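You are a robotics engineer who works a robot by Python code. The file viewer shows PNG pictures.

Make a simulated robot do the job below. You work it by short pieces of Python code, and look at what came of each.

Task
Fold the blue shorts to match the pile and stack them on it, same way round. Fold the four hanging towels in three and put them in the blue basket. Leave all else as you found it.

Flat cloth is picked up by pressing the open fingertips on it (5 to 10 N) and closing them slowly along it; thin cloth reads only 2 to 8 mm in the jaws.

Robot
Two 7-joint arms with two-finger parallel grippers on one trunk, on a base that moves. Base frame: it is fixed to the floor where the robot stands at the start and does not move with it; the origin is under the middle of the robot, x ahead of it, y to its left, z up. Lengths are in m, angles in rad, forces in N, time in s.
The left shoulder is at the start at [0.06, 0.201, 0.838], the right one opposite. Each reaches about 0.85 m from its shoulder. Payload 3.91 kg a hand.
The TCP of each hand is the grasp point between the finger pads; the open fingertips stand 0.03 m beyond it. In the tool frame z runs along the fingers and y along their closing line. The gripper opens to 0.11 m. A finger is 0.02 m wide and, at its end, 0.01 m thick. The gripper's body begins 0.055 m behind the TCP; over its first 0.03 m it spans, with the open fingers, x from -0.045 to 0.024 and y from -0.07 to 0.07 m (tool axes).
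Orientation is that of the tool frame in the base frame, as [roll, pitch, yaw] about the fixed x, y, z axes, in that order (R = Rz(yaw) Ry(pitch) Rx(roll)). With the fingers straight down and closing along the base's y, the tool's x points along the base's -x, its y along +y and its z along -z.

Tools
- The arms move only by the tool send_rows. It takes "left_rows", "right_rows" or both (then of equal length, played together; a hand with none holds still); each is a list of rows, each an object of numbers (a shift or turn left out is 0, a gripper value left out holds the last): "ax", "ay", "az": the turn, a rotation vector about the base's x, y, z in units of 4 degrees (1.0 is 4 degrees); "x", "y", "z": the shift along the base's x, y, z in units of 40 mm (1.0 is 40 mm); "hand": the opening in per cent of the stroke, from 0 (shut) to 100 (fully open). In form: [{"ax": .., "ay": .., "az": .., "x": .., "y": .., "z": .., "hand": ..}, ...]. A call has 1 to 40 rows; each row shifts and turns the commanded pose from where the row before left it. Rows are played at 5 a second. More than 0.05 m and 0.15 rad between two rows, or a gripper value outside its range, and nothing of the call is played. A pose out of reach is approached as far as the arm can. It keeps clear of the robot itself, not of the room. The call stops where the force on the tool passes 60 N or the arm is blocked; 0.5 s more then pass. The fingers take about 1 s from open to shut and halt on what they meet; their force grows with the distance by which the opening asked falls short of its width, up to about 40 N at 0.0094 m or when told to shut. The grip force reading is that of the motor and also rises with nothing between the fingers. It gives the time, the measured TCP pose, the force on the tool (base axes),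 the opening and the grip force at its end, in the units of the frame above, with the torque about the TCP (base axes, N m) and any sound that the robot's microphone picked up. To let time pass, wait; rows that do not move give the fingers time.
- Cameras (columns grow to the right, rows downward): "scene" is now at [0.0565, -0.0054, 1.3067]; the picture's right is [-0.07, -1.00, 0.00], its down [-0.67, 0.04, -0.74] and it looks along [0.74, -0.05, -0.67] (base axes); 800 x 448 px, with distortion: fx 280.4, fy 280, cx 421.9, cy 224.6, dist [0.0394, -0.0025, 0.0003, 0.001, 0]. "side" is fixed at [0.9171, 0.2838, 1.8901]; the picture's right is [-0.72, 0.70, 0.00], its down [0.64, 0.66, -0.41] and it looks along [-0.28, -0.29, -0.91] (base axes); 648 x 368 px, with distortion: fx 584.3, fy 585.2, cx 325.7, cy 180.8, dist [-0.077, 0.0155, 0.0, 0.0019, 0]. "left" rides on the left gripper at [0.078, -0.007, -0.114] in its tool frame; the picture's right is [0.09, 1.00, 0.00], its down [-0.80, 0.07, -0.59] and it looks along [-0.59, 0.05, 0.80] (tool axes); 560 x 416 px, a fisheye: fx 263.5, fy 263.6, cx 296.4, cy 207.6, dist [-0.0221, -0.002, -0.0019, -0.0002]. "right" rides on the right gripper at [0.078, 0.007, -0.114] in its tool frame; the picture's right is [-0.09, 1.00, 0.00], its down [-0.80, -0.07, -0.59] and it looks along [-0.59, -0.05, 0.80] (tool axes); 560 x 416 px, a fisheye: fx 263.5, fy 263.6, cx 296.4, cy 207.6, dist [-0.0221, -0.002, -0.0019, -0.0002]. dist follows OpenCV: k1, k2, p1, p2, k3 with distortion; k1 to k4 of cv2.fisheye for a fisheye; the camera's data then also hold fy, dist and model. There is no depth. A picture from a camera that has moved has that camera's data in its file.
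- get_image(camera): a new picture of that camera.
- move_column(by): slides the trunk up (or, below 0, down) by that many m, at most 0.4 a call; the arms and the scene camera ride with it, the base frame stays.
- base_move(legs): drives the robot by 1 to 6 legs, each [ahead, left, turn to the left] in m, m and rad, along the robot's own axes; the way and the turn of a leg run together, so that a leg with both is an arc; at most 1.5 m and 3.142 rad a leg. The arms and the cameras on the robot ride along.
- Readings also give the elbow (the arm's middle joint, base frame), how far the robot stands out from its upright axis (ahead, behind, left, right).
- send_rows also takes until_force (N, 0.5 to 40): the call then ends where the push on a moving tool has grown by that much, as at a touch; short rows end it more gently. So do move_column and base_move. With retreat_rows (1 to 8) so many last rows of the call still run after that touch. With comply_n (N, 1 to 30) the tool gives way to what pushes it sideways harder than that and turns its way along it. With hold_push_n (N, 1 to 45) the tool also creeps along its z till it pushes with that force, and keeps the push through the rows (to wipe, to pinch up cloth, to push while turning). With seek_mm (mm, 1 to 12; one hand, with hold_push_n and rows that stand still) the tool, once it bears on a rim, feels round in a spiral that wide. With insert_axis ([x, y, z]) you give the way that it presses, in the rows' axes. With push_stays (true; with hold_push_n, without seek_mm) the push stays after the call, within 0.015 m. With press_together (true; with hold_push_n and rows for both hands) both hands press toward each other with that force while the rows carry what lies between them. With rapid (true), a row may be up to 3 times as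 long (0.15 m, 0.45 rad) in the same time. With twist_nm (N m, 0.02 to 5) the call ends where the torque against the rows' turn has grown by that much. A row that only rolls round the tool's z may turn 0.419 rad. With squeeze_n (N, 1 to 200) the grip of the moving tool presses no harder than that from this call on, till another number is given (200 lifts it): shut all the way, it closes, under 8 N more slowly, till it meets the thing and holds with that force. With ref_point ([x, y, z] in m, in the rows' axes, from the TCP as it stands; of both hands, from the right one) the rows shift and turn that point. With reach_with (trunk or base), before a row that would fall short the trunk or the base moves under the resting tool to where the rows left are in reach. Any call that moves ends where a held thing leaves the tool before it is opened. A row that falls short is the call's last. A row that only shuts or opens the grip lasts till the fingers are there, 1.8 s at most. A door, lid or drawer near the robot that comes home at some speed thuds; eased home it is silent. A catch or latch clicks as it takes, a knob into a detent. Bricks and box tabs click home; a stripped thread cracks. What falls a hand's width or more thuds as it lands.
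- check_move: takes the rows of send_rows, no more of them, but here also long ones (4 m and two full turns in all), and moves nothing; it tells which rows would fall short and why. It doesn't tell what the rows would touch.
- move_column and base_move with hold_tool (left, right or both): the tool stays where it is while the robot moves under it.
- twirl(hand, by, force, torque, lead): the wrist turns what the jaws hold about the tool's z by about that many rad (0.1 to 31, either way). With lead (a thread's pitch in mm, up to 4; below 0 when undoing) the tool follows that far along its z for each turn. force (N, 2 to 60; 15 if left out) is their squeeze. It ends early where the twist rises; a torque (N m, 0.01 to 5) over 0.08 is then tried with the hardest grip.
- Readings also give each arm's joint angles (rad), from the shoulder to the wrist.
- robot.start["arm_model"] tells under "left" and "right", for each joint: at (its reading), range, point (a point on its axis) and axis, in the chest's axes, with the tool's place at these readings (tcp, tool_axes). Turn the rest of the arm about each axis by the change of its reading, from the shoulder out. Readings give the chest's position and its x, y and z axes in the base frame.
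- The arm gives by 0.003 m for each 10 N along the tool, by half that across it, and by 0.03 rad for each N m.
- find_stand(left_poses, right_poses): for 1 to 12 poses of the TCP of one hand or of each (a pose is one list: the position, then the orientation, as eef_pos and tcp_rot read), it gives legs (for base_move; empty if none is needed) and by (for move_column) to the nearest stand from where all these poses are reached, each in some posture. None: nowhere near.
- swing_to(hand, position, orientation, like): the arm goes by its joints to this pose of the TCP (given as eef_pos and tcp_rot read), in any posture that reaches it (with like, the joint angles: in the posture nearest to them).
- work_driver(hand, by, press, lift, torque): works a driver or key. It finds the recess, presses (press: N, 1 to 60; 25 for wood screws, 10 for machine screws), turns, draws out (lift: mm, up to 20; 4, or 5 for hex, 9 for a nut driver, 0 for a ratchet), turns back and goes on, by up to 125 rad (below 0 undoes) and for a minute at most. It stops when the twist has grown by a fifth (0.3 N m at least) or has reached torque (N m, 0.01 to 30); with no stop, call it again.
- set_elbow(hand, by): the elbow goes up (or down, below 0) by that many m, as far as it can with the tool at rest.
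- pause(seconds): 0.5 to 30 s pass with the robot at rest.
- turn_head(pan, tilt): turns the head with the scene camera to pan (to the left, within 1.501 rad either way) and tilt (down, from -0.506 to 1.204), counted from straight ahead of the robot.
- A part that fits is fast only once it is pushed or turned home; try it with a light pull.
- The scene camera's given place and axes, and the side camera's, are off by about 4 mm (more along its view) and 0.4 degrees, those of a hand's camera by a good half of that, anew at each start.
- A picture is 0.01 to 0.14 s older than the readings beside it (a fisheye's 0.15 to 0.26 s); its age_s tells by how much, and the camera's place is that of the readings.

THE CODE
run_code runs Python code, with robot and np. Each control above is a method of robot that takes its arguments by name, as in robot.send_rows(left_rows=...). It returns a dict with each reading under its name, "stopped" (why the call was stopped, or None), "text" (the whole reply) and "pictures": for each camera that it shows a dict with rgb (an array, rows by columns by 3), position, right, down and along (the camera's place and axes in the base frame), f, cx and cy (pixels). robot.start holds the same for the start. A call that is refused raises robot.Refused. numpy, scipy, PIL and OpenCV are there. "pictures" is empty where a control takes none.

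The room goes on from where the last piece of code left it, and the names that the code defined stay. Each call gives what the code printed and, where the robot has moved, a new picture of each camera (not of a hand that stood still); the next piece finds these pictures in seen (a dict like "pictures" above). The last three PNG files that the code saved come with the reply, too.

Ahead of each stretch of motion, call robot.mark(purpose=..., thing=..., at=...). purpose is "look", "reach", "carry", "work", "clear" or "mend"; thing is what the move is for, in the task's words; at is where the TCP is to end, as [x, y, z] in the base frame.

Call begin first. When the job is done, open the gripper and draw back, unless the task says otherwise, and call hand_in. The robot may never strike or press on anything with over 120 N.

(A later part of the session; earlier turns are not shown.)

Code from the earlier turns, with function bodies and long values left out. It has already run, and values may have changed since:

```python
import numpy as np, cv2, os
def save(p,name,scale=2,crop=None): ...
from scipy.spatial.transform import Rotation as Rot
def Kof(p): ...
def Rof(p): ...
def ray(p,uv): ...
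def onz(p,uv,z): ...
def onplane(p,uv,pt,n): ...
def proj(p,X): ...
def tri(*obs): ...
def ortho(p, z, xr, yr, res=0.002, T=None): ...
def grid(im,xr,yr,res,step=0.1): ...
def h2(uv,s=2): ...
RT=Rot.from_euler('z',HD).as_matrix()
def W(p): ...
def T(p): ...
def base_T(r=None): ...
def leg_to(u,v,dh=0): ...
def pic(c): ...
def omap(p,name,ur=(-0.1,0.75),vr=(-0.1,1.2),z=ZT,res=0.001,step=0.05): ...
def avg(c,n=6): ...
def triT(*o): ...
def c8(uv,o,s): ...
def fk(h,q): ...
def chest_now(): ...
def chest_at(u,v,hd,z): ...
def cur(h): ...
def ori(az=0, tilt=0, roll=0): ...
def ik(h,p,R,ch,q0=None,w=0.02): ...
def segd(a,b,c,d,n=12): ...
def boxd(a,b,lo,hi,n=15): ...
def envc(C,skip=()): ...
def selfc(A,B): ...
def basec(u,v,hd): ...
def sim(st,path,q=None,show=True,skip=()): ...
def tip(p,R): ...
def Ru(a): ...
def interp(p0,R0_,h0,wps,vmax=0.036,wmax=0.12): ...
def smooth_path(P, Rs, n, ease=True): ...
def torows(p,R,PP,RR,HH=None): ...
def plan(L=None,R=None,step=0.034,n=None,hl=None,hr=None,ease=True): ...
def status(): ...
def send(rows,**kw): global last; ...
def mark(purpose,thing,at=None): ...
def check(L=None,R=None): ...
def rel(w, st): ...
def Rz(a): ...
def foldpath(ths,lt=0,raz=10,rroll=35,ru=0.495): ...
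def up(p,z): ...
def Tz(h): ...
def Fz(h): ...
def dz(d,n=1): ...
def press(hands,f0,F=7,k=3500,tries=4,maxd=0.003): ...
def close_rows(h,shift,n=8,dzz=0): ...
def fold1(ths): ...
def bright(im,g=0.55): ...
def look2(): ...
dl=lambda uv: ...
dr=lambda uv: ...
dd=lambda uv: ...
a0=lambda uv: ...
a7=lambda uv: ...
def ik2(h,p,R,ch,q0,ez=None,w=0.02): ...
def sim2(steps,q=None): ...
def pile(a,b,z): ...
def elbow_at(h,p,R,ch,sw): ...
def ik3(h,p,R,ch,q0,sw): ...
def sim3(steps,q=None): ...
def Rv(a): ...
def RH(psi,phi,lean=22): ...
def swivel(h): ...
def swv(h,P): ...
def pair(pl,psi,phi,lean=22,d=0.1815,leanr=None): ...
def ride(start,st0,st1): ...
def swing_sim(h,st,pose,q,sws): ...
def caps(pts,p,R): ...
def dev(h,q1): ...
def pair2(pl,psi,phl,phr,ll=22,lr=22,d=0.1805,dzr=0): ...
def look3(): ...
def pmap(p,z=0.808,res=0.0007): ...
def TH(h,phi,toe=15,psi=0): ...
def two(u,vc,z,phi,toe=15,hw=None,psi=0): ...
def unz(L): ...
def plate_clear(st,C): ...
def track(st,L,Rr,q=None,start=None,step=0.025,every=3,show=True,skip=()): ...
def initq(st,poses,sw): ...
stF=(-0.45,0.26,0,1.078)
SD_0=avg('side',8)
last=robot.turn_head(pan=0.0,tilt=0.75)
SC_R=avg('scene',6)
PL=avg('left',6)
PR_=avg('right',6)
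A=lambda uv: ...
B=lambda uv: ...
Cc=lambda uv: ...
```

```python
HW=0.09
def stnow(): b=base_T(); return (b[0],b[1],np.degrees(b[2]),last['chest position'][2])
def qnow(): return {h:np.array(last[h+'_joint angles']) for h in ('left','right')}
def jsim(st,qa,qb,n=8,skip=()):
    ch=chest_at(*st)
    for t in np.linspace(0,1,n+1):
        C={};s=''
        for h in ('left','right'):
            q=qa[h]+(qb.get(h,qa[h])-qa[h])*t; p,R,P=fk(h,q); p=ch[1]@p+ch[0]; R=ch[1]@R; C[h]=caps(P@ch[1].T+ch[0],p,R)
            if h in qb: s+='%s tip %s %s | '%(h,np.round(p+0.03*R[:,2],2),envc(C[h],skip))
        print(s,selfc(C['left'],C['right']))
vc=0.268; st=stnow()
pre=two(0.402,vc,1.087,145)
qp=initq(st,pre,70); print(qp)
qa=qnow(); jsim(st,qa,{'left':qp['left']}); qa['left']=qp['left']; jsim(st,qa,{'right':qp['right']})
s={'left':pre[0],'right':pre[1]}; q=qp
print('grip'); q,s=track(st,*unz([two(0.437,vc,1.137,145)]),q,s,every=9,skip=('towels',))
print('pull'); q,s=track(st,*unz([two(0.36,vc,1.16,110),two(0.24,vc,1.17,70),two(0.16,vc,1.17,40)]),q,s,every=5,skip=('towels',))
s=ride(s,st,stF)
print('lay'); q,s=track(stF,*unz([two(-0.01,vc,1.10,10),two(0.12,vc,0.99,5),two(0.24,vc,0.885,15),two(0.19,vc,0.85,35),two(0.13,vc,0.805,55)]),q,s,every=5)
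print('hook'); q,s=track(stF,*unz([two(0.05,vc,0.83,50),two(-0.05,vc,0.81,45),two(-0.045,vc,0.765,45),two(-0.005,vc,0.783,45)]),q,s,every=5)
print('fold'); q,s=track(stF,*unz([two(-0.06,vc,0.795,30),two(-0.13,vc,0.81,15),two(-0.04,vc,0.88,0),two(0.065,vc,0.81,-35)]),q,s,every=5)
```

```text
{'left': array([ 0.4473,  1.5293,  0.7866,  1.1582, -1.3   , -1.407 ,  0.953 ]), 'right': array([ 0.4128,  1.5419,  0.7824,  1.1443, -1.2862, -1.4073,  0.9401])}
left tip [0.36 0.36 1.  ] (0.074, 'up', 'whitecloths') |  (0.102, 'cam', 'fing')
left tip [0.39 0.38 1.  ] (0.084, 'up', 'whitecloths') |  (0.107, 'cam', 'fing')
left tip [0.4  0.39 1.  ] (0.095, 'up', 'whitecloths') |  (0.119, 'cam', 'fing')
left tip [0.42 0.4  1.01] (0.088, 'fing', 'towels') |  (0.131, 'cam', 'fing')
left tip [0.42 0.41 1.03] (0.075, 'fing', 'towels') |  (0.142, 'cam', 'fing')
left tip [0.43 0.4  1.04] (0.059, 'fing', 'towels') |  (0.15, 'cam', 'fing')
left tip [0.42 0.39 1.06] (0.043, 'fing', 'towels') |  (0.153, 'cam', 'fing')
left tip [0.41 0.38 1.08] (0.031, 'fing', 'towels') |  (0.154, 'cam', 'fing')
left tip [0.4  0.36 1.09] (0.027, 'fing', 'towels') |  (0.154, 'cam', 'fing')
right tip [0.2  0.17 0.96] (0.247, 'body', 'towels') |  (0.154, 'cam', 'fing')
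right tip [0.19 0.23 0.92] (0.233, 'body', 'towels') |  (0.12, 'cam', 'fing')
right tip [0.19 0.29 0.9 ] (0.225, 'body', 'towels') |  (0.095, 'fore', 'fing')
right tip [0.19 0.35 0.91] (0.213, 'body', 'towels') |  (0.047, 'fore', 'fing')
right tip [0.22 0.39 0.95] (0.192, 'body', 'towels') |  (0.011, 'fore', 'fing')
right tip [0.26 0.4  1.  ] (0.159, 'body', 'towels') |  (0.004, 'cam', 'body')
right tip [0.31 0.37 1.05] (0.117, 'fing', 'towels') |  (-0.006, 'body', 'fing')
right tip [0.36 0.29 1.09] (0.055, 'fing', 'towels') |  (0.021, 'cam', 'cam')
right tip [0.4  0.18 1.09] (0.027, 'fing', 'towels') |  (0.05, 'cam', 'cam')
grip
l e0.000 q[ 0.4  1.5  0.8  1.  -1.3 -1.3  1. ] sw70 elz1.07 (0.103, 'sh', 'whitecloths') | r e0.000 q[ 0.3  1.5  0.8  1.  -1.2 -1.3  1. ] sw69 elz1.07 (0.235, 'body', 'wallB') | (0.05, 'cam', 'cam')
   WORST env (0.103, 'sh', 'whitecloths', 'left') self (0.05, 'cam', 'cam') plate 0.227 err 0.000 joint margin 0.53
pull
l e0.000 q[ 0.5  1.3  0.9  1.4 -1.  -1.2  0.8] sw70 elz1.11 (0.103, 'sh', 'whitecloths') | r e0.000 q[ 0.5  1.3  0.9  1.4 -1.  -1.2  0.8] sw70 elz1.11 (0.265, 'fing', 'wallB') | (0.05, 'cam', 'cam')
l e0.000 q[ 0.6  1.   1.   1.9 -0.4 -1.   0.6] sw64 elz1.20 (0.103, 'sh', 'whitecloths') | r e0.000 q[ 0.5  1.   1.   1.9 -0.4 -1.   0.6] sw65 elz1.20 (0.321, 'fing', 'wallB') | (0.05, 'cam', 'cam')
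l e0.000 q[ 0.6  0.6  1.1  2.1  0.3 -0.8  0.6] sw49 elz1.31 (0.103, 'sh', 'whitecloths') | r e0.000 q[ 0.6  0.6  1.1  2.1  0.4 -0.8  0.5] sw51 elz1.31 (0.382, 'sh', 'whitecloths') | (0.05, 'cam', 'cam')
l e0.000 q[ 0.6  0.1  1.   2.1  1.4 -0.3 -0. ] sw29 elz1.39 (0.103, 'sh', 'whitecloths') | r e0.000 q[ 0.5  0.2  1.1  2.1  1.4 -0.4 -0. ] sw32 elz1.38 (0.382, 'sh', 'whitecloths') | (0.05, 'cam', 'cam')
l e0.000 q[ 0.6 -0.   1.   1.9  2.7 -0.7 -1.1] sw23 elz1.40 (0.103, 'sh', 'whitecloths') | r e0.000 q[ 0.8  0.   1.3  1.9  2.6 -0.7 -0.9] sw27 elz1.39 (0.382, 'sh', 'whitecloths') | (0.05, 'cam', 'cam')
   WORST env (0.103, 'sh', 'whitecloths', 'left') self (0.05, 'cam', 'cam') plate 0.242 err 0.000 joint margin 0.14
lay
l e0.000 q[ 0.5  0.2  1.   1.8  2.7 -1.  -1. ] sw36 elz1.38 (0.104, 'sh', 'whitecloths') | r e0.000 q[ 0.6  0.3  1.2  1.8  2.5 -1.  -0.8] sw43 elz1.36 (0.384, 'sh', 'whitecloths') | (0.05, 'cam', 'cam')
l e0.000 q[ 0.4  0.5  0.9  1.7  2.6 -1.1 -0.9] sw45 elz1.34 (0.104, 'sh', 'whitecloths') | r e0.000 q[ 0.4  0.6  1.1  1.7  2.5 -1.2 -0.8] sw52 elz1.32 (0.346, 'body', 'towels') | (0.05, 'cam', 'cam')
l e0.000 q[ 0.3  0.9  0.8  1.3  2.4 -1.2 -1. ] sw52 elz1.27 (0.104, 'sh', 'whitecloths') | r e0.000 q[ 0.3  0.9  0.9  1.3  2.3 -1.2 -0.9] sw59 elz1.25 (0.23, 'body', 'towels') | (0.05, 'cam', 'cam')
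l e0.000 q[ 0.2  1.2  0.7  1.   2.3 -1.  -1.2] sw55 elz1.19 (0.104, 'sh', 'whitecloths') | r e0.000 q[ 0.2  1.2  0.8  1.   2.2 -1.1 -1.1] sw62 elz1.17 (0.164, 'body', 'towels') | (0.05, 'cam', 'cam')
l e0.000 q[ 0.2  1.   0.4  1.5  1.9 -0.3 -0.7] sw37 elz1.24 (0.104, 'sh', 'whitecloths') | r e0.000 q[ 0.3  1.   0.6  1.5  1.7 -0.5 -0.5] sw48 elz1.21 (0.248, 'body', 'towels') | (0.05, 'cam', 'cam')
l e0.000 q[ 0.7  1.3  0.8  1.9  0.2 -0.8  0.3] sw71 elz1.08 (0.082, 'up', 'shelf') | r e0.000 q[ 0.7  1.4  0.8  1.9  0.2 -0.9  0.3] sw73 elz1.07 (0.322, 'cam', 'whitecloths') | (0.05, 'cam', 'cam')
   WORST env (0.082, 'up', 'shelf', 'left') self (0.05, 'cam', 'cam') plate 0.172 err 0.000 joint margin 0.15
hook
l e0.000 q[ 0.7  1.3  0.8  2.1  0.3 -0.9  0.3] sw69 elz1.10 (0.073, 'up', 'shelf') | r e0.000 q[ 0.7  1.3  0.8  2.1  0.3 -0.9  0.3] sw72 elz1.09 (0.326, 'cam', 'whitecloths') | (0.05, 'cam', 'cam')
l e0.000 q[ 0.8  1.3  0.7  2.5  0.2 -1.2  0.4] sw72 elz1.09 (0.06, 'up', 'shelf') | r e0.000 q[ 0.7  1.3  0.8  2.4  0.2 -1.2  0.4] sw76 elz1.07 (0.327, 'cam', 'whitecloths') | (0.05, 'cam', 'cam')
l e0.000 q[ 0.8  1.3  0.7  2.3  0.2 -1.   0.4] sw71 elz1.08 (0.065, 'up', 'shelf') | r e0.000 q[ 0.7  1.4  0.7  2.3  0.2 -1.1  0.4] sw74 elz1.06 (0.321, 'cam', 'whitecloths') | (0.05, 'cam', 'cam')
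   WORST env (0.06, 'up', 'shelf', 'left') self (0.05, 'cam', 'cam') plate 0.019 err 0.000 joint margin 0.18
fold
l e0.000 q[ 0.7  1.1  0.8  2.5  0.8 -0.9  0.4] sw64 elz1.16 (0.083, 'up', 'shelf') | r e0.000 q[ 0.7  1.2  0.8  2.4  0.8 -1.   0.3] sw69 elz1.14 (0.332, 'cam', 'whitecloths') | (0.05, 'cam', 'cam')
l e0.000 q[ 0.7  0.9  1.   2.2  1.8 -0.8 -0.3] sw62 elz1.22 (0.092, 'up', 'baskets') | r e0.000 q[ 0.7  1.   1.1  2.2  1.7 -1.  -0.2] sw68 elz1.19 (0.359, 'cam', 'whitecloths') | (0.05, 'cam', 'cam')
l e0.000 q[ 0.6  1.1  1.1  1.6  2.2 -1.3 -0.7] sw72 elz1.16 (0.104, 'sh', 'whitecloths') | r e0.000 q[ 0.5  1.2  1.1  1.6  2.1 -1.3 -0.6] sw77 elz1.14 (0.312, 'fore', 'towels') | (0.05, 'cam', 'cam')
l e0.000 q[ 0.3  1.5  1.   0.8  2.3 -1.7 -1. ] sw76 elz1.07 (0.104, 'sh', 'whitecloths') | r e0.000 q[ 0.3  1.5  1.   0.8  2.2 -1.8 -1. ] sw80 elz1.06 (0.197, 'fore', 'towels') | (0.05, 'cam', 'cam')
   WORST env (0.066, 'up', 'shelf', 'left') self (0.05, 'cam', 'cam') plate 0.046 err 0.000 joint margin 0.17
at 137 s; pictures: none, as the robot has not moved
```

```python
qa=qnow()
for tp,ph,toe in (([0.30,0.10,0.99],90,15),([0.28,0.12,0.97],70,15),([0.33,0.08,1.03],115,15)):
    P=tip(tp,TH('right',ph,toe)); qq,e1,e2,pts=ik3('right',*P,chest_at(*st),qp['right'],70); print(np.round(qq,2),e1,e2)
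    jsim(st,{'left':qp['left'],'right':qa['right']},{'right':qq})
```

```text
[ 0.91  1.17  0.93  2.09 -0.45 -0.93  0.54] 2.1596351109653534e-06 1.9057939192423106e-05
right tip [0.2  0.17 0.96] (0.247, 'body', 'towels') |  (0.154, 'cam', 'fing')
right tip [0.16 0.19 0.9 ] (0.269, 'body', 'towels') |  (0.176, 'cam', 'fing')
right tip [0.12 0.22 0.87] (0.295, 'body', 'towels') |  (0.187, 'cam', 'body')
right tip [0.1  0.26 0.87] (0.312, 'body', 'towels') |  (0.177, 'fore', 'fing')
right tip [0.1  0.29 0.9 ] (0.302, 'fing', 'whitecloths') |  (0.148, 'fore', 'fing')
right tip [0.14 0.3  0.94] (0.296, 'body', 'towels') |  (0.121, 'fore', 'fing')
right tip [0.2  0.27 0.97] (0.251, 'fing', 'towels') |  (0.094, 'cam', 'fing')
right tip [0.26 0.2  0.99] (0.193, 'fing', 'towels') |  (0.106, 'cam', 'fing')
right tip [0.3  0.1  0.99] (0.165, 'fing', 'towels') |  (0.187, 'cam', 'fing')
[ 0.86  1.06  1.06  2.15  0.18 -0.82  0.28] 3.3904053209182265e-06 3.1960722320720115e-05
right tip [0.2  0.17 0.96] (0.247, 'body', 'towels') |  (0.154, 'cam', 'fing')
right tip [0.15 0.19 0.91] (0.271, 'body', 'towels') |  (0.179, 'cam', 'fing')
right tip [0.11 0.22 0.88] (0.299, 'body', 'towels') |  (0.192, 'cam', 'body')
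right tip [0.09 0.27 0.89] (0.314, 'body', 'towels') |  (0.174, 'fore', 'fing')
right tip [0.1  0.3  0.92] (0.298, 'fing', 'whitecloths') |  (0.143, 'fore', 'fing')
right tip [0.14 0.3  0.96] (0.292, 'body', 'towels') |  (0.119, 'fore', 'fing')
right tip [0.2  0.27 0.99] (0.243, 'fing', 'towels') |  (0.094, 'cam', 'fing')
right tip [0.25 0.2  0.99] (0.198, 'fing', 'towels') |  (0.103, 'cam', 'fing')
right tip [0.28 0.12 0.97] (0.19, 'fing', 'towels') |  (0.168, 'cam', 'fing')
[ 0.87  1.29  0.84  1.83 -1.02 -1.11  0.79] 1.3302594166648001e-06 9.320305266897507e-06
right tip [0.2  0.17 0.96] (0.247, 'body', 'towels') |  (0.154, 'cam', 'fing')
right tip [0.17 0.19 0.9 ] (0.258, 'body', 'towels') |  (0.163, 'cam', 'fing')
right tip [0.14 0.23 0.87] (0.276, 'body', 'towels') |  (0.166, 'cam', 'body')
right tip [0.13 0.27 0.87] (0.286, 'body', 'towels') |  (0.15, 'fore', 'fing')
right tip [0.14 0.3  0.9 ] (0.282, 'body', 'towels') |  (0.12, 'fore', 'fing')
right tip [0.18 0.3  0.94] (0.263, 'body', 'towels') |  (0.097, 'fore', 'fing')
right tip [0.23 0.27 0.98] (0.22, 'fing', 'towels') |  (0.068, 'cam', 'fing')
right tip [0.29 0.2  1.02] (0.155, 'fing', 'towels') |  (0.108, 'cam', 'fing')
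right tip [0.33 0.08 1.03] (0.118, 'fing', 'towels') |  (0.184, 'cam', 'cam')
at 137 s; pictures: none, as the robot has not moved
```

```python
def swing(h,pose,like):
    global last
    p,R=pose
    last=robot.swing_to(hand=h,position=[float(x) for x in W(p)],orientation=[float(x) for x in Rot.from_matrix(RT@R).as_euler('xyz')],like=[float(x) for x in like])
    return last
mark('reach','green towel',pre[0][0])
swing('left',pre[0],qp['left']); status()
P=tip([0.31,0.12,0.99],TH('right',95)); qq,e1,e2,pts=ik3('right',*P,chest_at(*st),qp['right'],72)
jsim(st,qnow(),{'right':qq})
mark('reach','green towel',pre[1][0])
try:
    swing('right',P,qq); status(); print(swivel('left'),swivel('right'))
except robot.Refused as e: print('refused',e)
```

```text
Traceback (most recent call last):
  File "code72", line 8, in <module>
    swing('left',pre[0],qp['left']); status()
    ~~~~~^^^^^^^^^^^^^^^^^^^^^^^^^^
  File "code72", line 5, in swing
    last=robot.swing_to(hand=h,position=[float(x) for x in W(p)],orientation=[float(x) for x in Rot.from_matrix(RT@R).as_euler('xyz')],like=[float(x) for x in like])
Refused: it found no way there; nothing moved
at 137 s; pictures: scene, side
```

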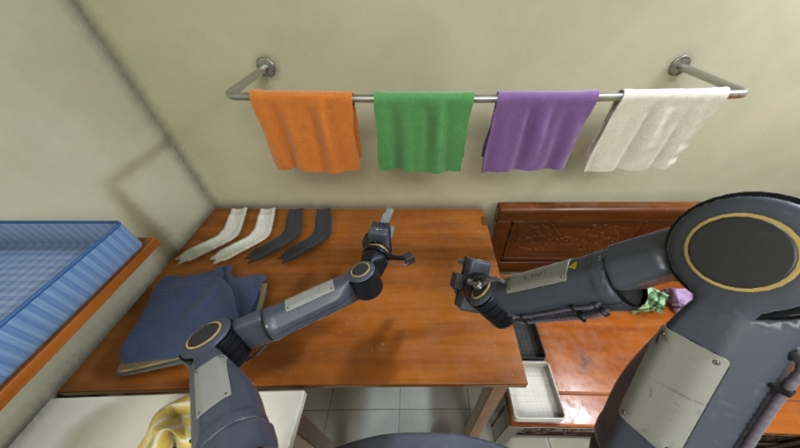

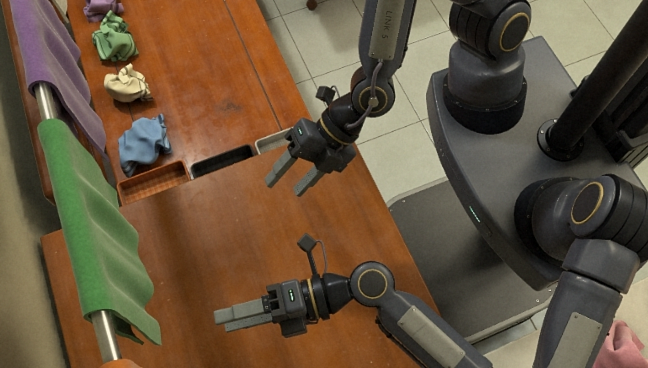

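```python
check([pre[0],two(0.437,vc,1.137,145)[0]],None)
q1,s1=track(st,[pre[0],two(0.437,vc,1.137,145)[0]],None,skip=('towels',))
```

```text
every row is in reach
l e0.000 q[ 0.8  1.7  1.4  1.9 -0.2 -0.9 -0.2] sw108 elz0.96 (0.058, 'up', 'whitecloths') | (0.101, 'cam', 'fing')
l e0.000 q[ 0.8  1.8  1.4  1.8 -0.7 -0.8 -0. ] sw113 elz0.92 (0.015, 'up', 'whitecloths') | (0.102, 'cam', 'fing')
l e0.000 q[ 0.8  1.9  1.4  1.6 -1.2 -0.7  0.3] sw117 elz0.90 (-0.007, 'up', 'whitecloths') | (0.11, 'cam', 'fing')
l e0.000 q[ 0.8  1.8  1.3  1.4 -1.5 -0.8  0.7] sw111 elz0.92 (0.016, 'up', 'whitecloths') | (0.125, 'cam', 'fing')
l e0.000 q[ 0.6  1.8  1.3  1.2 -1.8 -1.   0.9] sw104 elz0.94 (0.052, 'up', 'whitecloths') | (0.148, 'cam', 'fing')
l e0.000 q[ 0.5  1.7  1.3  1.  -1.7 -1.   1. ] sw103 elz0.98 (0.092, 'up', 'whitecloths') | (0.178, 'cam', 'fing')
   WORST env (-0.007, 'up', 'whitecloths', 'left') self (0.101, 'cam', 'fing') plate 0.151 err 0.000 joint margin 0.17
at 137 s; pictures: scene, side
```

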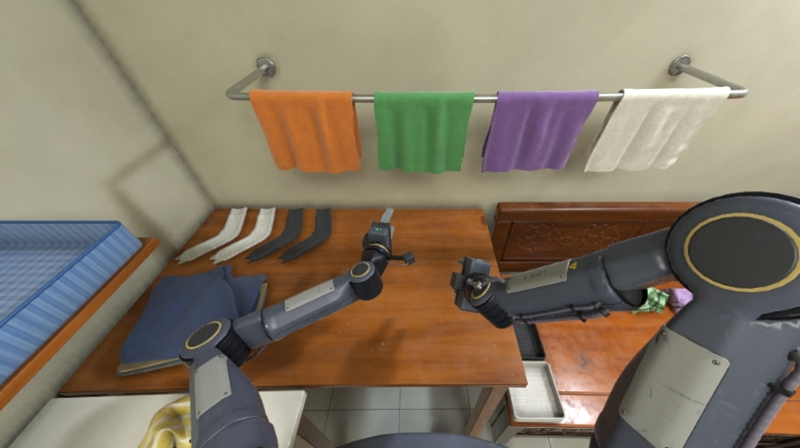

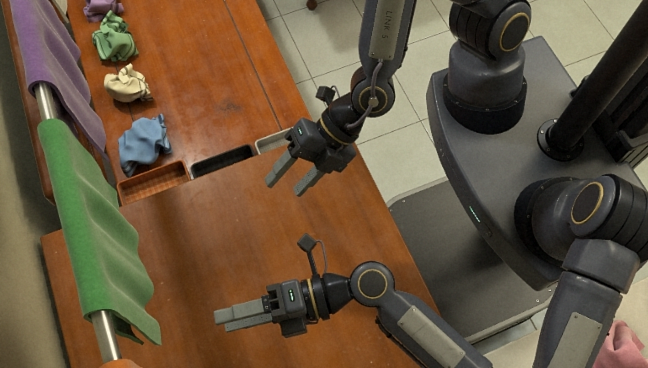

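```python
PLs=tip([0.365,0.365,1.02],TH('left',120)); ql,e1,e2,pts=ik3('left',*PLs,chest_at(*st),qp['left'],70); print(np.round(ql,2))
jsim(st,qnow(),{'left':ql},n=4)
mark('reach','green towel',pre[0][0])
try:
    swing('left',PLs,ql); status()
    P=tip([0.31,0.12,0.99],TH('right',95)); qq,e1,e2,pts=ik3('right',*P,chest_at(*st),qp['right'],70)
    jsim(st,qnow(),{'right':qq})
except robot.Refused as e: print('refused',e)
```

```text
[ 0.62  1.42  0.77  1.63 -0.99 -1.24  0.75]
left tip [0.36 0.36 1.  ] (0.074, 'up', 'whitecloths') |  (0.102, 'cam', 'fing')
left tip [0.38 0.37 1.  ] (0.097, 'up', 'whitecloths') |  (0.1, 'cam', 'fing')
left tip [0.38 0.38 1.  ] (0.103, 'sh', 'whitecloths') |  (0.106, 'cam', 'fing')
left tip [0.38 0.37 1.01] (0.102, 'fing', 'towels') |  (0.113, 'cam', 'fing')
left tip [0.37 0.36 1.02] (0.102, 'fing', 'towels') |  (0.124, 'cam', 'fing')
refused it found no way there; nothing moved
at 137 s; pictures: scene, side
```

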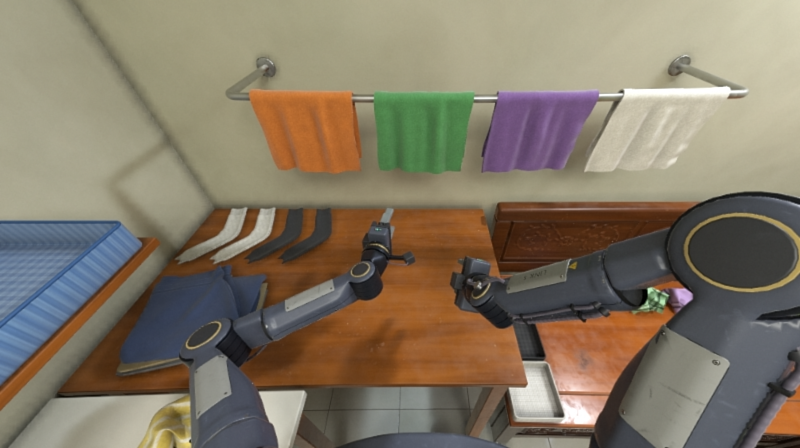

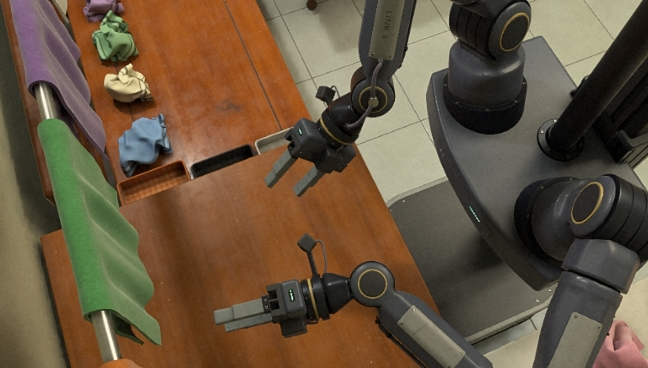

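```python
mark('reach','green towel',pre[0][0])
last=robot.set_elbow(hand='left',by=0.17); status(); print(swivel('left'))
P=tip([0.30,0.11,0.98],TH('right',85)); qq,e1,e2,pts=ik3('right',*P,chest_at(*st),qp['right'],68)
jsim(st,qnow(),{'right':qq})
```

```text
t=138.1 stopped=None base=[-0.3    0.262 -0.229] chestz=1.078
 left tip=[0.3693 0.3595 0.9998] dir=[ 0.99 -0.16 -0.07] F=[ 3.8 -0.3 -2.4] open=0.0551 grip=0.0 q=[ 0.55  1.17  0.88  1.88 -0.08 -1.05  0.45] elbow=[0.03 0.66 1.15] env=(0.102, 'sh', 'whitecloths')
 right tip=[0.1998 0.1736 0.9604] dir=[ 0.74  0.15 -0.65] F=[-0.2  1.1 -1.2] open=0.0554 grip=0.0 q=[-0.22  0.5   0.11  2.26 -2.43  0.54  1.08] elbow=[-0.08 -0.01  1.37] env=(0.243, 'body', 'towels')
 self=(0.103, 'cam', 'fing') []
66.6
right tip [0.2  0.17 0.96] (0.247, 'body', 'towels') |  (0.103, 'cam', 'fing')
right tip [0.16 0.19 0.9 ] (0.269, 'body', 'towels') |  (0.107, 'cam', 'body')
right tip [0.12 0.22 0.87] (0.295, 'body', 'towels') |  (0.111, 'cam', 'body')
right tip [0.1  0.26 0.88] (0.311, 'body', 'towels') |  (0.107, 'fore', 'body')
right tip [0.11 0.29 0.9 ] (0.301, 'fing', 'whitecloths') |  (0.088, 'fore', 'body')
right tip [0.14 0.3  0.94] (0.294, 'body', 'towels') |  (0.061, 'cam', 'fing')
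right tip [0.2  0.27 0.97] (0.249, 'fing', 'towels') |  (0.019, 'cam', 'fing')
right tip [0.26 0.21 0.99] (0.194, 'fing', 'towels') |  (0.077, 'cam', 'fing')
right tip [0.3  0.11 0.98] (0.171, 'fing', 'towels') |  (0.119, 'cam', 'cam')
at 138 s; pictures: scene, side
```

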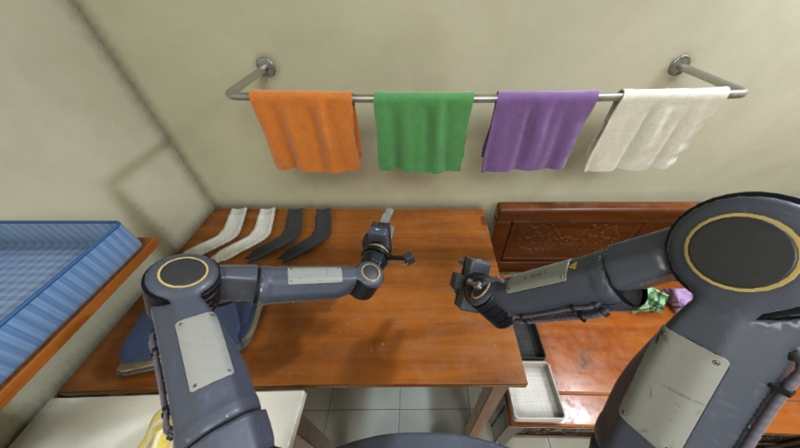

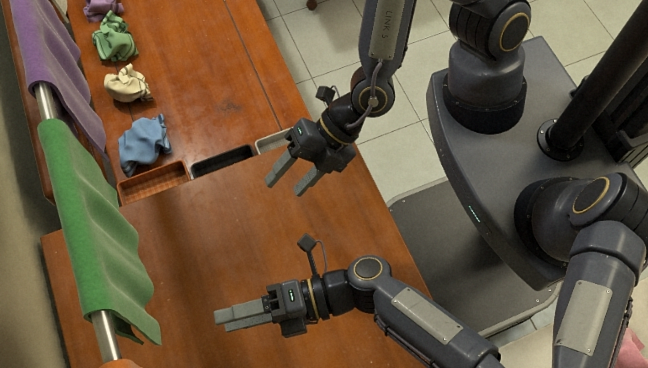

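```python
q1,s1=track(st,[pre[0]],None,every=4)
mark('reach','green towel',pre[0][0])
send(plan([pre[0]],None)); status(); print(swivel('left'))
mark('reach','green towel',pre[1][0])
for tp,ph in (([0.30,0.11,0.98],85),([0.27,0.08,0.93],65)):
    P=tip(tp,TH('right',ph)); qq,e1,e2,pts=ik3('right',*P,chest_at(*st),qp['right'],66)
    try:
        swing('right',P,qq); status(); print(swivel('right')); break
    except robot.Refused as e: print('refused',e)
```

```text
l e0.000 q[ 0.6  1.2  0.9  1.8 -0.3 -1.1  0.5] sw68 elz1.13 (0.1, 'fing', 'towels') | (0.103, 'cam', 'fing')
l e0.000 q[ 0.6  1.3  0.8  1.7 -0.7 -1.2  0.6] sw69 elz1.09 (0.074, 'fing', 'towels') | (0.109, 'cam', 'fing')
l e0.000 q[ 0.5  1.4  0.8  1.5 -1.  -1.3  0.8] sw68 elz1.07 (0.049, 'fing', 'towels') | (0.125, 'cam', 'fing')
l e0.000 q[ 0.4  1.5  0.7  1.2 -1.2 -1.4  1. ] sw66 elz1.05 (0.027, 'fing', 'towels') | (0.151, 'cam', 'fing')
   WORST env (0.027, 'fing', 'towels', 'left') self (0.103, 'cam', 'fing') plate 0.224 err 0.000 joint margin 0.55
t=141.5 stopped=None base=[-0.3    0.262 -0.229] chestz=1.078
 left tip=[0.402  0.3565 1.0871] dir=[ 0.56 -0.26  0.79] F=[ 4.7 -3.7  0.5] open=0.0551 grip=0.0 q=[ 0.44  1.5   0.75  1.19 -1.26 -1.44  0.94] elbow=[0.07 0.6  1.05] env=(0.027, 'fing', 'towels')
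 right tip=[0.1997 0.1734 0.9605] dir=[ 0.74  0.15 -0.65] F=[-0.2  1.2 -1.1] open=0.0554 grip=0.0 q=[-0.22  0.5   0.11  2.27 -2.43  0.54  1.08] elbow=[-0.08 -0.01  1.37] env=(0.243, 'body', 'towels')
 self=(0.15, 'cam', 'fing') ["left joints allow a turn about the tool's z of: [5.061, -2.094]"]
67.2
t=144.8 stopped=None base=[-0.3    0.262 -0.229] chestz=1.079
 left tip=[0.4021 0.3561 1.0871] dir=[ 0.56 -0.26  0.79] F=[ 4.7 -3.7  0.7] open=0.0551 grip=0.1 q=[ 0.44  1.5   0.74  1.19 -1.26 -1.44  0.94] elbow=[0.07 0.6  1.05] env=(0.027, 'fing', 'towels')
 right tip=[0.3001 0.1094 0.9804] dir=[ 0.96  0.26 -0.09] F=[ 0.5  2.6 -2.1] open=0.0554 grip=0.0 q=[ 0.84  1.09  0.88  2.11 -0.33 -0.93  0.58] elbow=[-0.04 -0.2   1.15] env=(0.171, 'fing', 'towels')
 self=(0.175, 'cam', 'fing') []
65.0
at 145 s; pictures: scene, right, left, side
```

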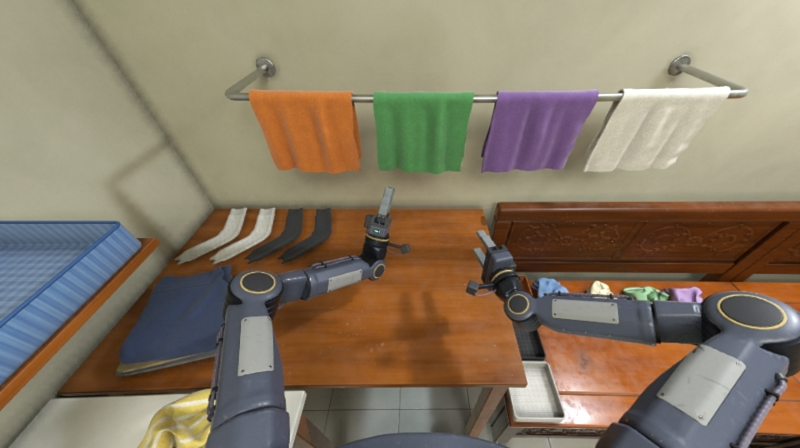

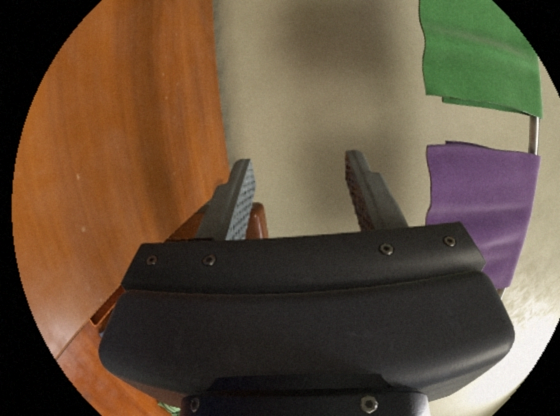

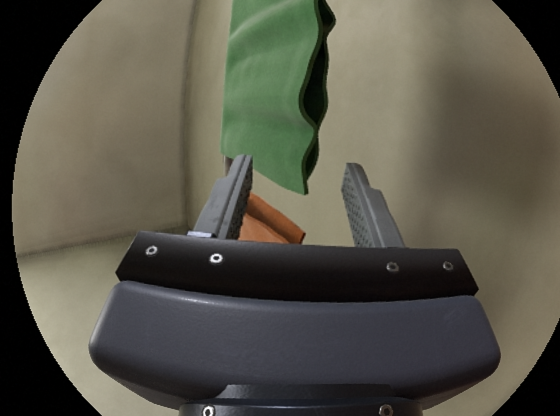

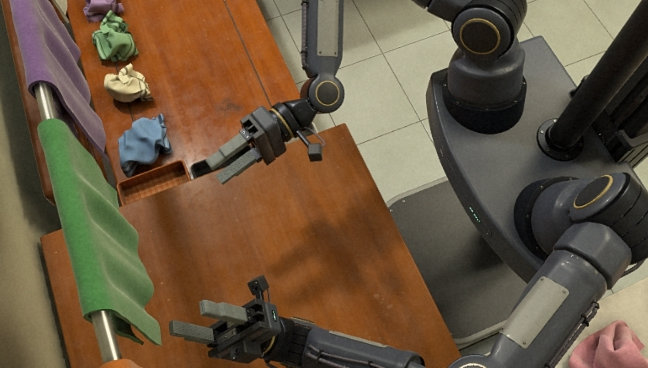

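```python
PL2=avg('left',4); PR2=avg('right',4)
q1,s1=track(st,None,[pre[1]],every=40)
send(plan(None,[pre[1]])); status()
PR3=avg('right',4)
print('FL',triT((PL,A((565,692))),(PL2,(306,194))))
print('FR',triT((PR_,B((442,417))),(PR2,(425,94))))
save(bright(PL2['rgb'],0.7),'a.png',4,(200,0,400,250)); save(bright(PR3['rgb'],0.7),'b.png',4,(200,0,400,250))
```

```text
r e0.000 q[ 0.4  1.6  0.8  1.1 -1.3 -1.4  0.9] sw74 elz1.03 (0.027, 'fing', 'towels') | (0.048, 'cam', 'cam')
   WORST env (0.027, 'fing', 'towels', 'right') self (0.048, 'cam', 'cam') plate 0.19 err 0.000 joint margin 0.49
t=147.6 stopped=None base=[-0.3    0.262 -0.229] chestz=1.079
 left tip=[0.4021 0.3564 1.0871] dir=[ 0.56 -0.26  0.79] F=[ 4.8 -3.5  0.8] open=0.0551 grip=0.0 q=[ 0.44  1.5   0.75  1.19 -1.26 -1.44  0.94] elbow=[0.07 0.6  1.05] env=(0.027, 'fing', 'towels')
 right tip=[0.4019 0.1792 1.0862] dir=[0.55 0.26 0.79] F=[ 2.6  4.4 -3.2] open=0.0554 grip=0.0 q=[ 0.45  1.57  0.86  1.17 -1.35 -1.37  0.91] elbow=[ 0.06 -0.08  1.03] env=(0.028, 'fing', 'towels')
 self=(0.047, 'cam', 'cam') ["right joints allow a turn about the tool's z of: [2.094, -4.014]"]
FL (array([0.4411, 0.3888, 1.1219]), [0.0004, 0.0004])
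FR (array([0.4424, 0.1618, 1.1157]), [0.0022, 0.0022])
at 148 s; pictures: scene, right, side, a.png, b.png
```

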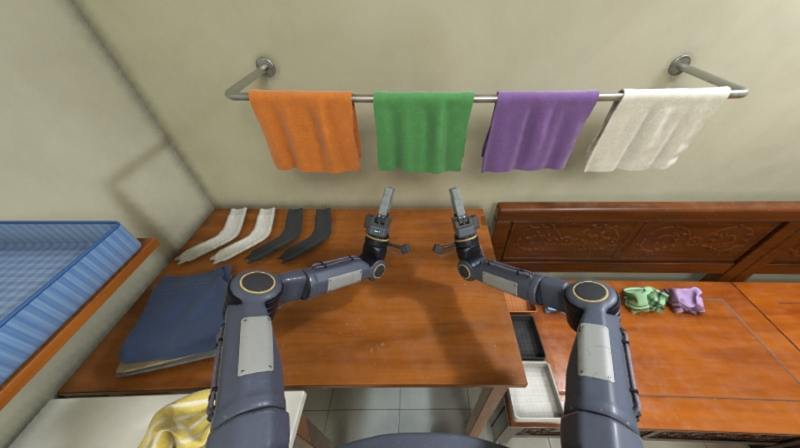

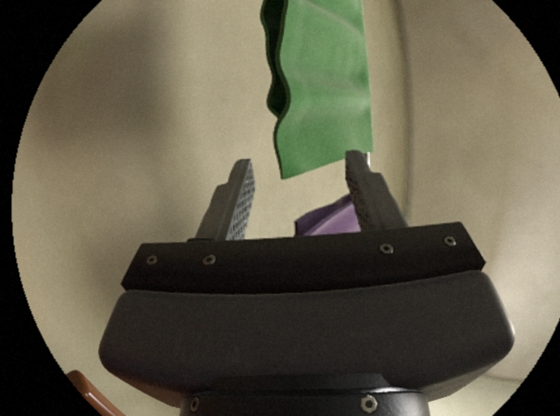

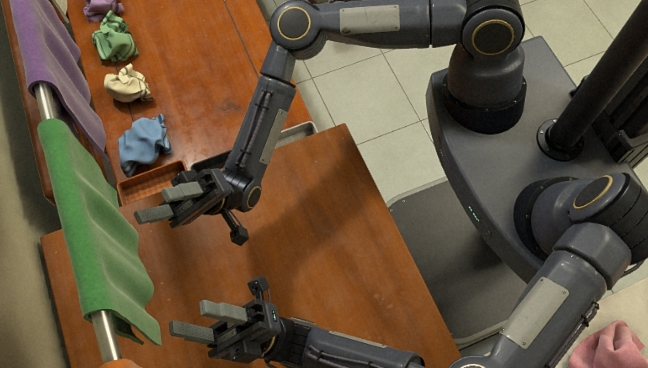

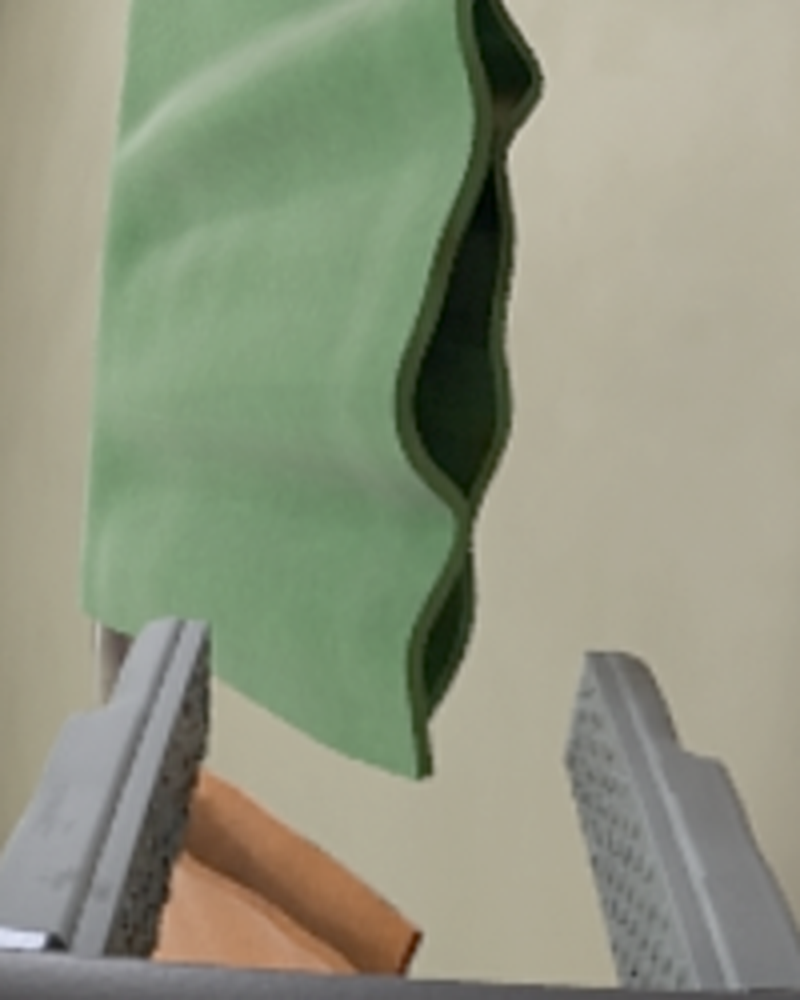

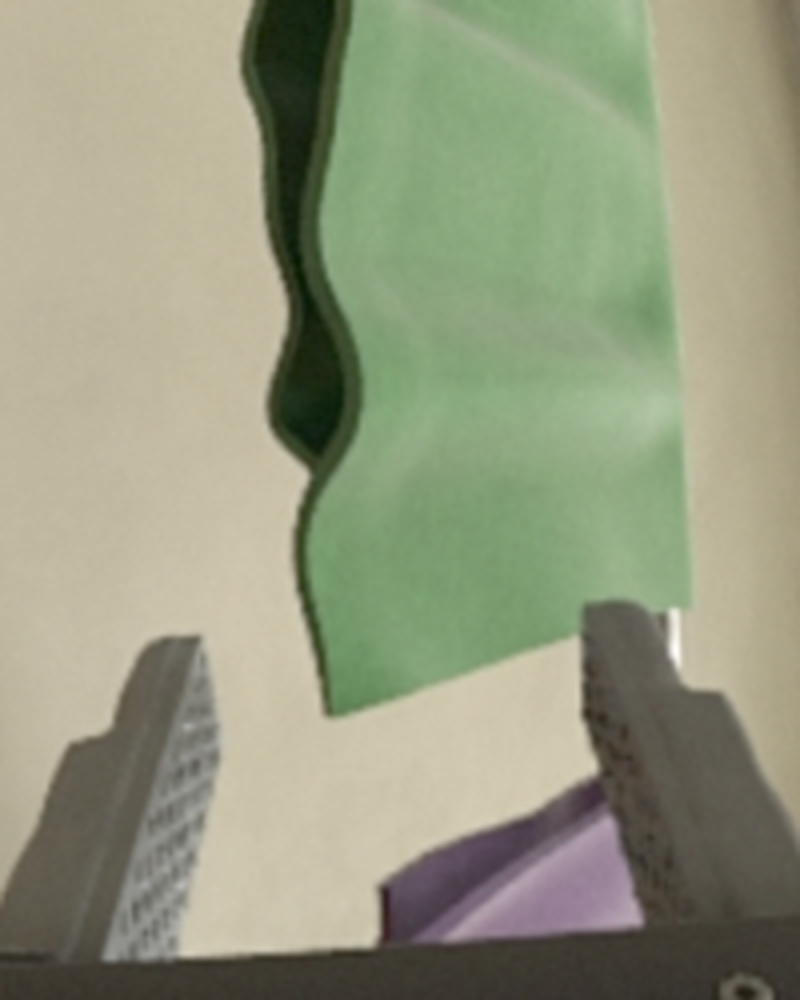

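```python
print('FR',triT((PR_,B((442,417))),(PR2,(425,94)),(PR3,c8((330,716),(200,0),4))))
vc=0.275
G=two(0.437,vc,1.138,145)
mark('reach','green towel',G[0][0])
rows=plan([G[0]],[G[1]],step=0.015)
send(rows); 
send({h+'_rows':[dict(hand=x) for x in (38,26,14,4,0,0)] for h in ('left','right')}); status()
```

```text
FR (array([0.4404, 0.1619, 1.1154]), [0.0028, 0.0017, 0.0011])
t=152.2 stopped=None base=[-0.3    0.262 -0.229] chestz=1.077
 left tip=[0.437  0.3655 1.1385] dir=[ 0.55 -0.26  0.79] F=[ 4.6 -3.3  0.9] open=0.0029 grip=40.1 q=[ 0.38  1.43  0.78  1.08 -1.21 -1.34  1.03] elbow=[0.07 0.6  1.08] env=(-0.012, 'fing', 'towels')
 right tip=[0.4373 0.1851 1.1382] dir=[0.55 0.26 0.79] F=[ 2.2  3.9 -3.6] open=0.0029 grip=33.4 q=[ 0.37  1.52  0.92  1.05 -1.32 -1.26  0.97] elbow=[ 0.07 -0.06  1.05] env=(-0.012, 'fing', 'towels')
 self=(0.05, 'cam', 'cam') ["left joints allow a turn about the tool's z of: [4.189, -1.92]", "right joints allow a turn about the tool's z of: [1.92, -4.887]"]
at 152 s; pictures: scene, right, left, side
```

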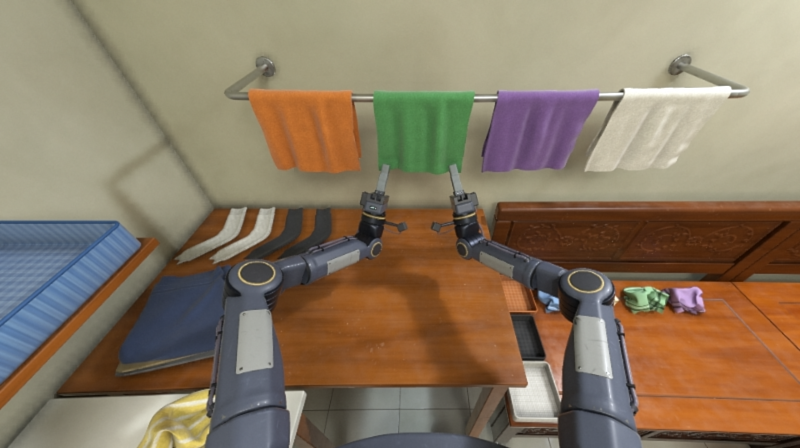

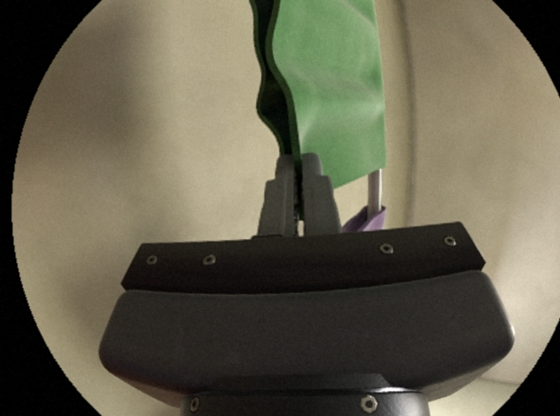

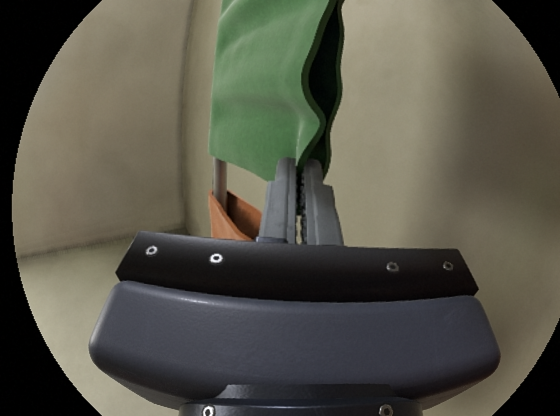

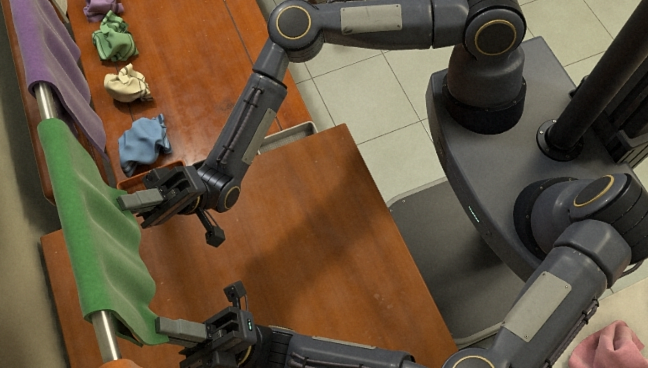

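```python
st=stnow()
P1=unz([two(0.365,vc,1.16,112,hw=0.091),two(0.25,vc,1.185,72,hw=0.092)])
q,s=track(st,*P1,every=5,skip=('towels',))
stF=(-0.45,0.275,0,1.078)
s=ride(s,st,stF)
q,s=track(stF,*unz([two(0.03,vc,1.17,40),two(-0.015,vc,1.11,12),two(0.12,vc,0.99,8),two(0.24,vc,0.885,15),two(0.19,vc,0.85,35),two(0.13,vc,0.805,55)]),q,s,every=4)
check(*P1)
if True:
    mark('work','green towel',P1[0][-1][0])
    send(plan(*P1,step=0.028)); status()
```

```text
l e0.000 q[ 0.4  1.3  0.8  1.3 -1.1 -1.2  0.9] sw66 elz1.10 (0.102, 'sh', 'whitecloths') | r e0.000 q[ 0.4  1.4  1.   1.3 -1.2 -1.1  0.8] sw76 elz1.07 (0.254, 'fing', 'wallB') | (0.051, 'cam', 'cam')
l e0.000 q[ 0.6  1.   0.9  1.8 -0.6 -1.1  0.7] sw63 elz1.19 (0.102, 'sh', 'whitecloths') | r e0.000 q[ 0.6  1.2  1.   1.8 -0.6 -1.   0.5] sw73 elz1.14 (0.304, 'fing', 'wallB') | (0.052, 'cam', 'cam')
l e0.000 q[ 0.6  0.7  1.   2.   0.1 -0.9  0.6] sw52 elz1.29 (0.102, 'sh', 'whitecloths') | r e0.000 q[ 0.6  0.8  1.1  2.   0.1 -0.9  0.4] sw62 elz1.25 (0.362, 'fing', 'wallB') | (0.053, 'cam', 'cam')
l e0.000 q[ 0.5  0.2  0.9  2.1  0.8 -0.4  0.4] sw32 elz1.38 (0.102, 'sh', 'whitecloths') | r e0.000 q[ 0.6  0.4  1.2  2.1  1.  -0.6  0.2] sw43 elz1.35 (0.382, 'sh', 'whitecloths') | (0.054, 'cam', 'cam')
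   WORST env (0.102, 'sh', 'whitecloths', 'left') self (0.05, 'cam', 'cam') plate 0.234 err 0.000 joint margin 0.56
l e0.000 q[ 0.6  0.1  1.   2.   2.2 -0.4 -0.7] sw28 elz1.39 (0.091, 'sh', 'whitecloths') | r e0.000 q[ 0.8  0.3  1.5  2.   1.9 -0.6 -0.5] sw42 elz1.36 (0.358, 'fing', 'towels') | (0.051, 'cam', 'cam')
l e0.000 q[ 0.6  0.1  1.1  1.8  2.6 -0.8 -0.9] sw33 elz1.39 (0.091, 'sh', 'whitecloths') | r e0.000 q[ 0.8  0.4  1.6  1.8  2.2 -1.  -0.7] sw52 elz1.34 (0.369, 'sh', 'whitecloths') | (0.05, 'cam', 'cam')
l e0.000 q[ 0.5  0.3  1.1  1.8  2.6 -1.1 -0.9] sw41 elz1.37 (0.091, 'sh', 'whitecloths') | r e0.000 q[ 0.7  0.5  1.5  1.8  2.4 -1.2 -0.7] sw58 elz1.32 (0.369, 'sh', 'whitecloths') | (0.05, 'cam', 'cam')
l e0.000 q[ 0.4  0.5  1.   1.7  2.5 -1.1 -0.9] sw47 elz1.34 (0.091, 'sh', 'whitecloths') | r e0.000 q[ 0.6  0.7  1.3  1.7  2.3 -1.3 -0.7] sw63 elz1.29 (0.348, 'body', 'towels') | (0.05, 'cam', 'cam')
l e0.000 q[ 0.3  0.8  0.8  1.4  2.4 -1.1 -0.9] sw54 elz1.28 (0.091, 'sh', 'whitecloths') | r e0.000 q[ 0.4  0.9  1.1  1.4  2.1 -1.3 -0.8] sw68 elz1.23 (0.254, 'body', 'towels') | (0.05, 'cam', 'cam')
l e0.000 q[ 0.2  1.1  0.8  1.1  2.3 -1.1 -1.1] sw57 elz1.21 (0.091, 'sh', 'whitecloths') | r e0.000 q[ 0.3  1.2  1.   1.1  2.  -1.2 -1. ] sw71 elz1.18 (0.182, 'body', 'towels') | (0.05, 'cam', 'cam')
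l e0.000 q[ 0.2  1.2  0.7  1.1  2.2 -0.9 -1.1] sw56 elz1.18 (0.091, 'sh', 'whitecloths') | r e0.000 q[ 0.3  1.3  0.9  1.1  1.9 -1.  -1. ] sw71 elz1.14 (0.179, 'body', 'towels') | (0.05, 'cam', 'cam')
l e0.000 q[ 0.3  1.   0.5  1.6  1.3 -0.4 -0.2] sw46 elz1.21 (0.091, 'sh', 'whitecloths') | r e0.000 q[ 0.5  1.2  0.8  1.6  1.2 -0.6 -0.3] sw64 elz1.15 (0.272, 'body', 'towels') | (0.05, 'cam', 'cam')
l e0.000 q[ 0.7  1.4  0.8  1.9  0.2 -0.8  0.3] sw71 elz1.08 (0.072, 'up', 'shelf') | r e0.000 q[ 0.8  1.5  0.9  1.9  0.2 -0.9  0.1] sw83 elz1.03 (0.315, 'cam', 'whitecloths') | (0.05, 'cam', 'cam')
   WORST env (0.072, 'up', 'shelf', 'left') self (0.05, 'cam', 'cam') plate 0.174 err 0.000 joint margin 0.24
every row is in reach
t=156.4 stopped=None base=[-0.3    0.262 -0.229] chestz=1.078
 left tip=[0.2499 0.3671 1.1851] dir=[ 0.92 -0.26 -0.29] F=[ 2.9  0.3 -2.6] open=0.0029 grip=39.9 q=[ 0.6   0.17  1.01  2.1   0.84 -0.4   0.44] elbow=[-0.19  0.61  1.38] env=(0.103, 'sh', 'whitecloths')
 right tip=[0.2497 0.1825 1.1853] dir=[ 0.92  0.26 -0.3 ] F=[ 0.1  2.3 -2.4] open=0.0029 grip=33.7 q=[ 0.68  0.38  1.3   2.08  1.   -0.64  0.17] elbow=[-0.14 -0.12  1.35] env=(0.167, 'fing', 'towels')
 self=(0.055, 'cam', 'cam') ["left joints allow a turn about the tool's z of: [3.665, -4.189]", "right joints allow a turn about the tool's z of: [4.189, -3.491]"]
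at 156 s; pictures: scene, right, left, side
```

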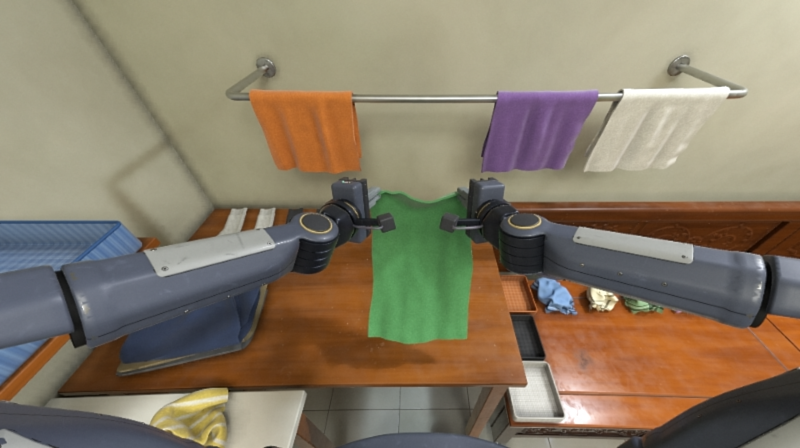

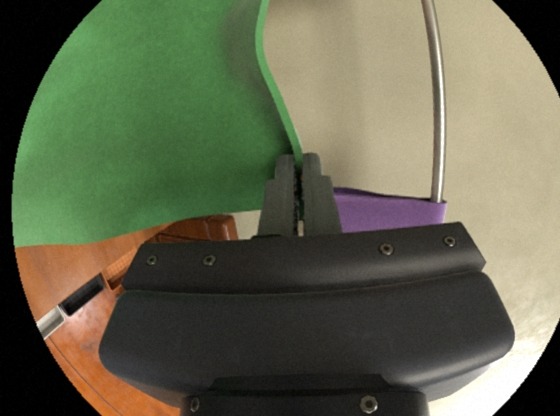

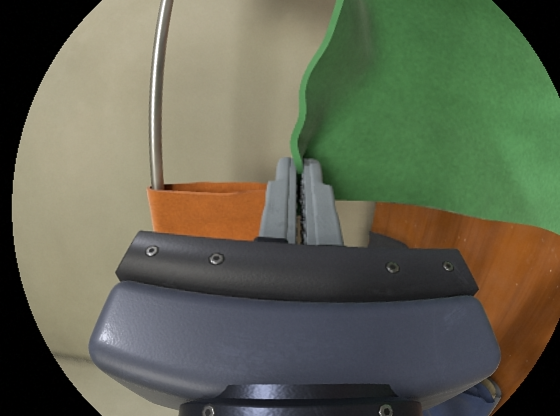

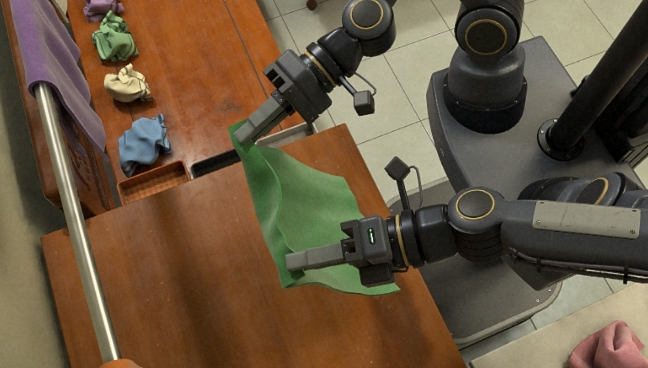

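```python
a=avg('scene',3); b=avg('side',3); l=avg('left',3); r=avg('right',3)
save(bright(a['rgb'],0.7),'a.png',5,(330,160,520,370)); save(bright(b['rgb'],0.7),'b.png',4.5,(200,90,420,320))
```

```text
at 160 s; pictures: a.png, b.png
```

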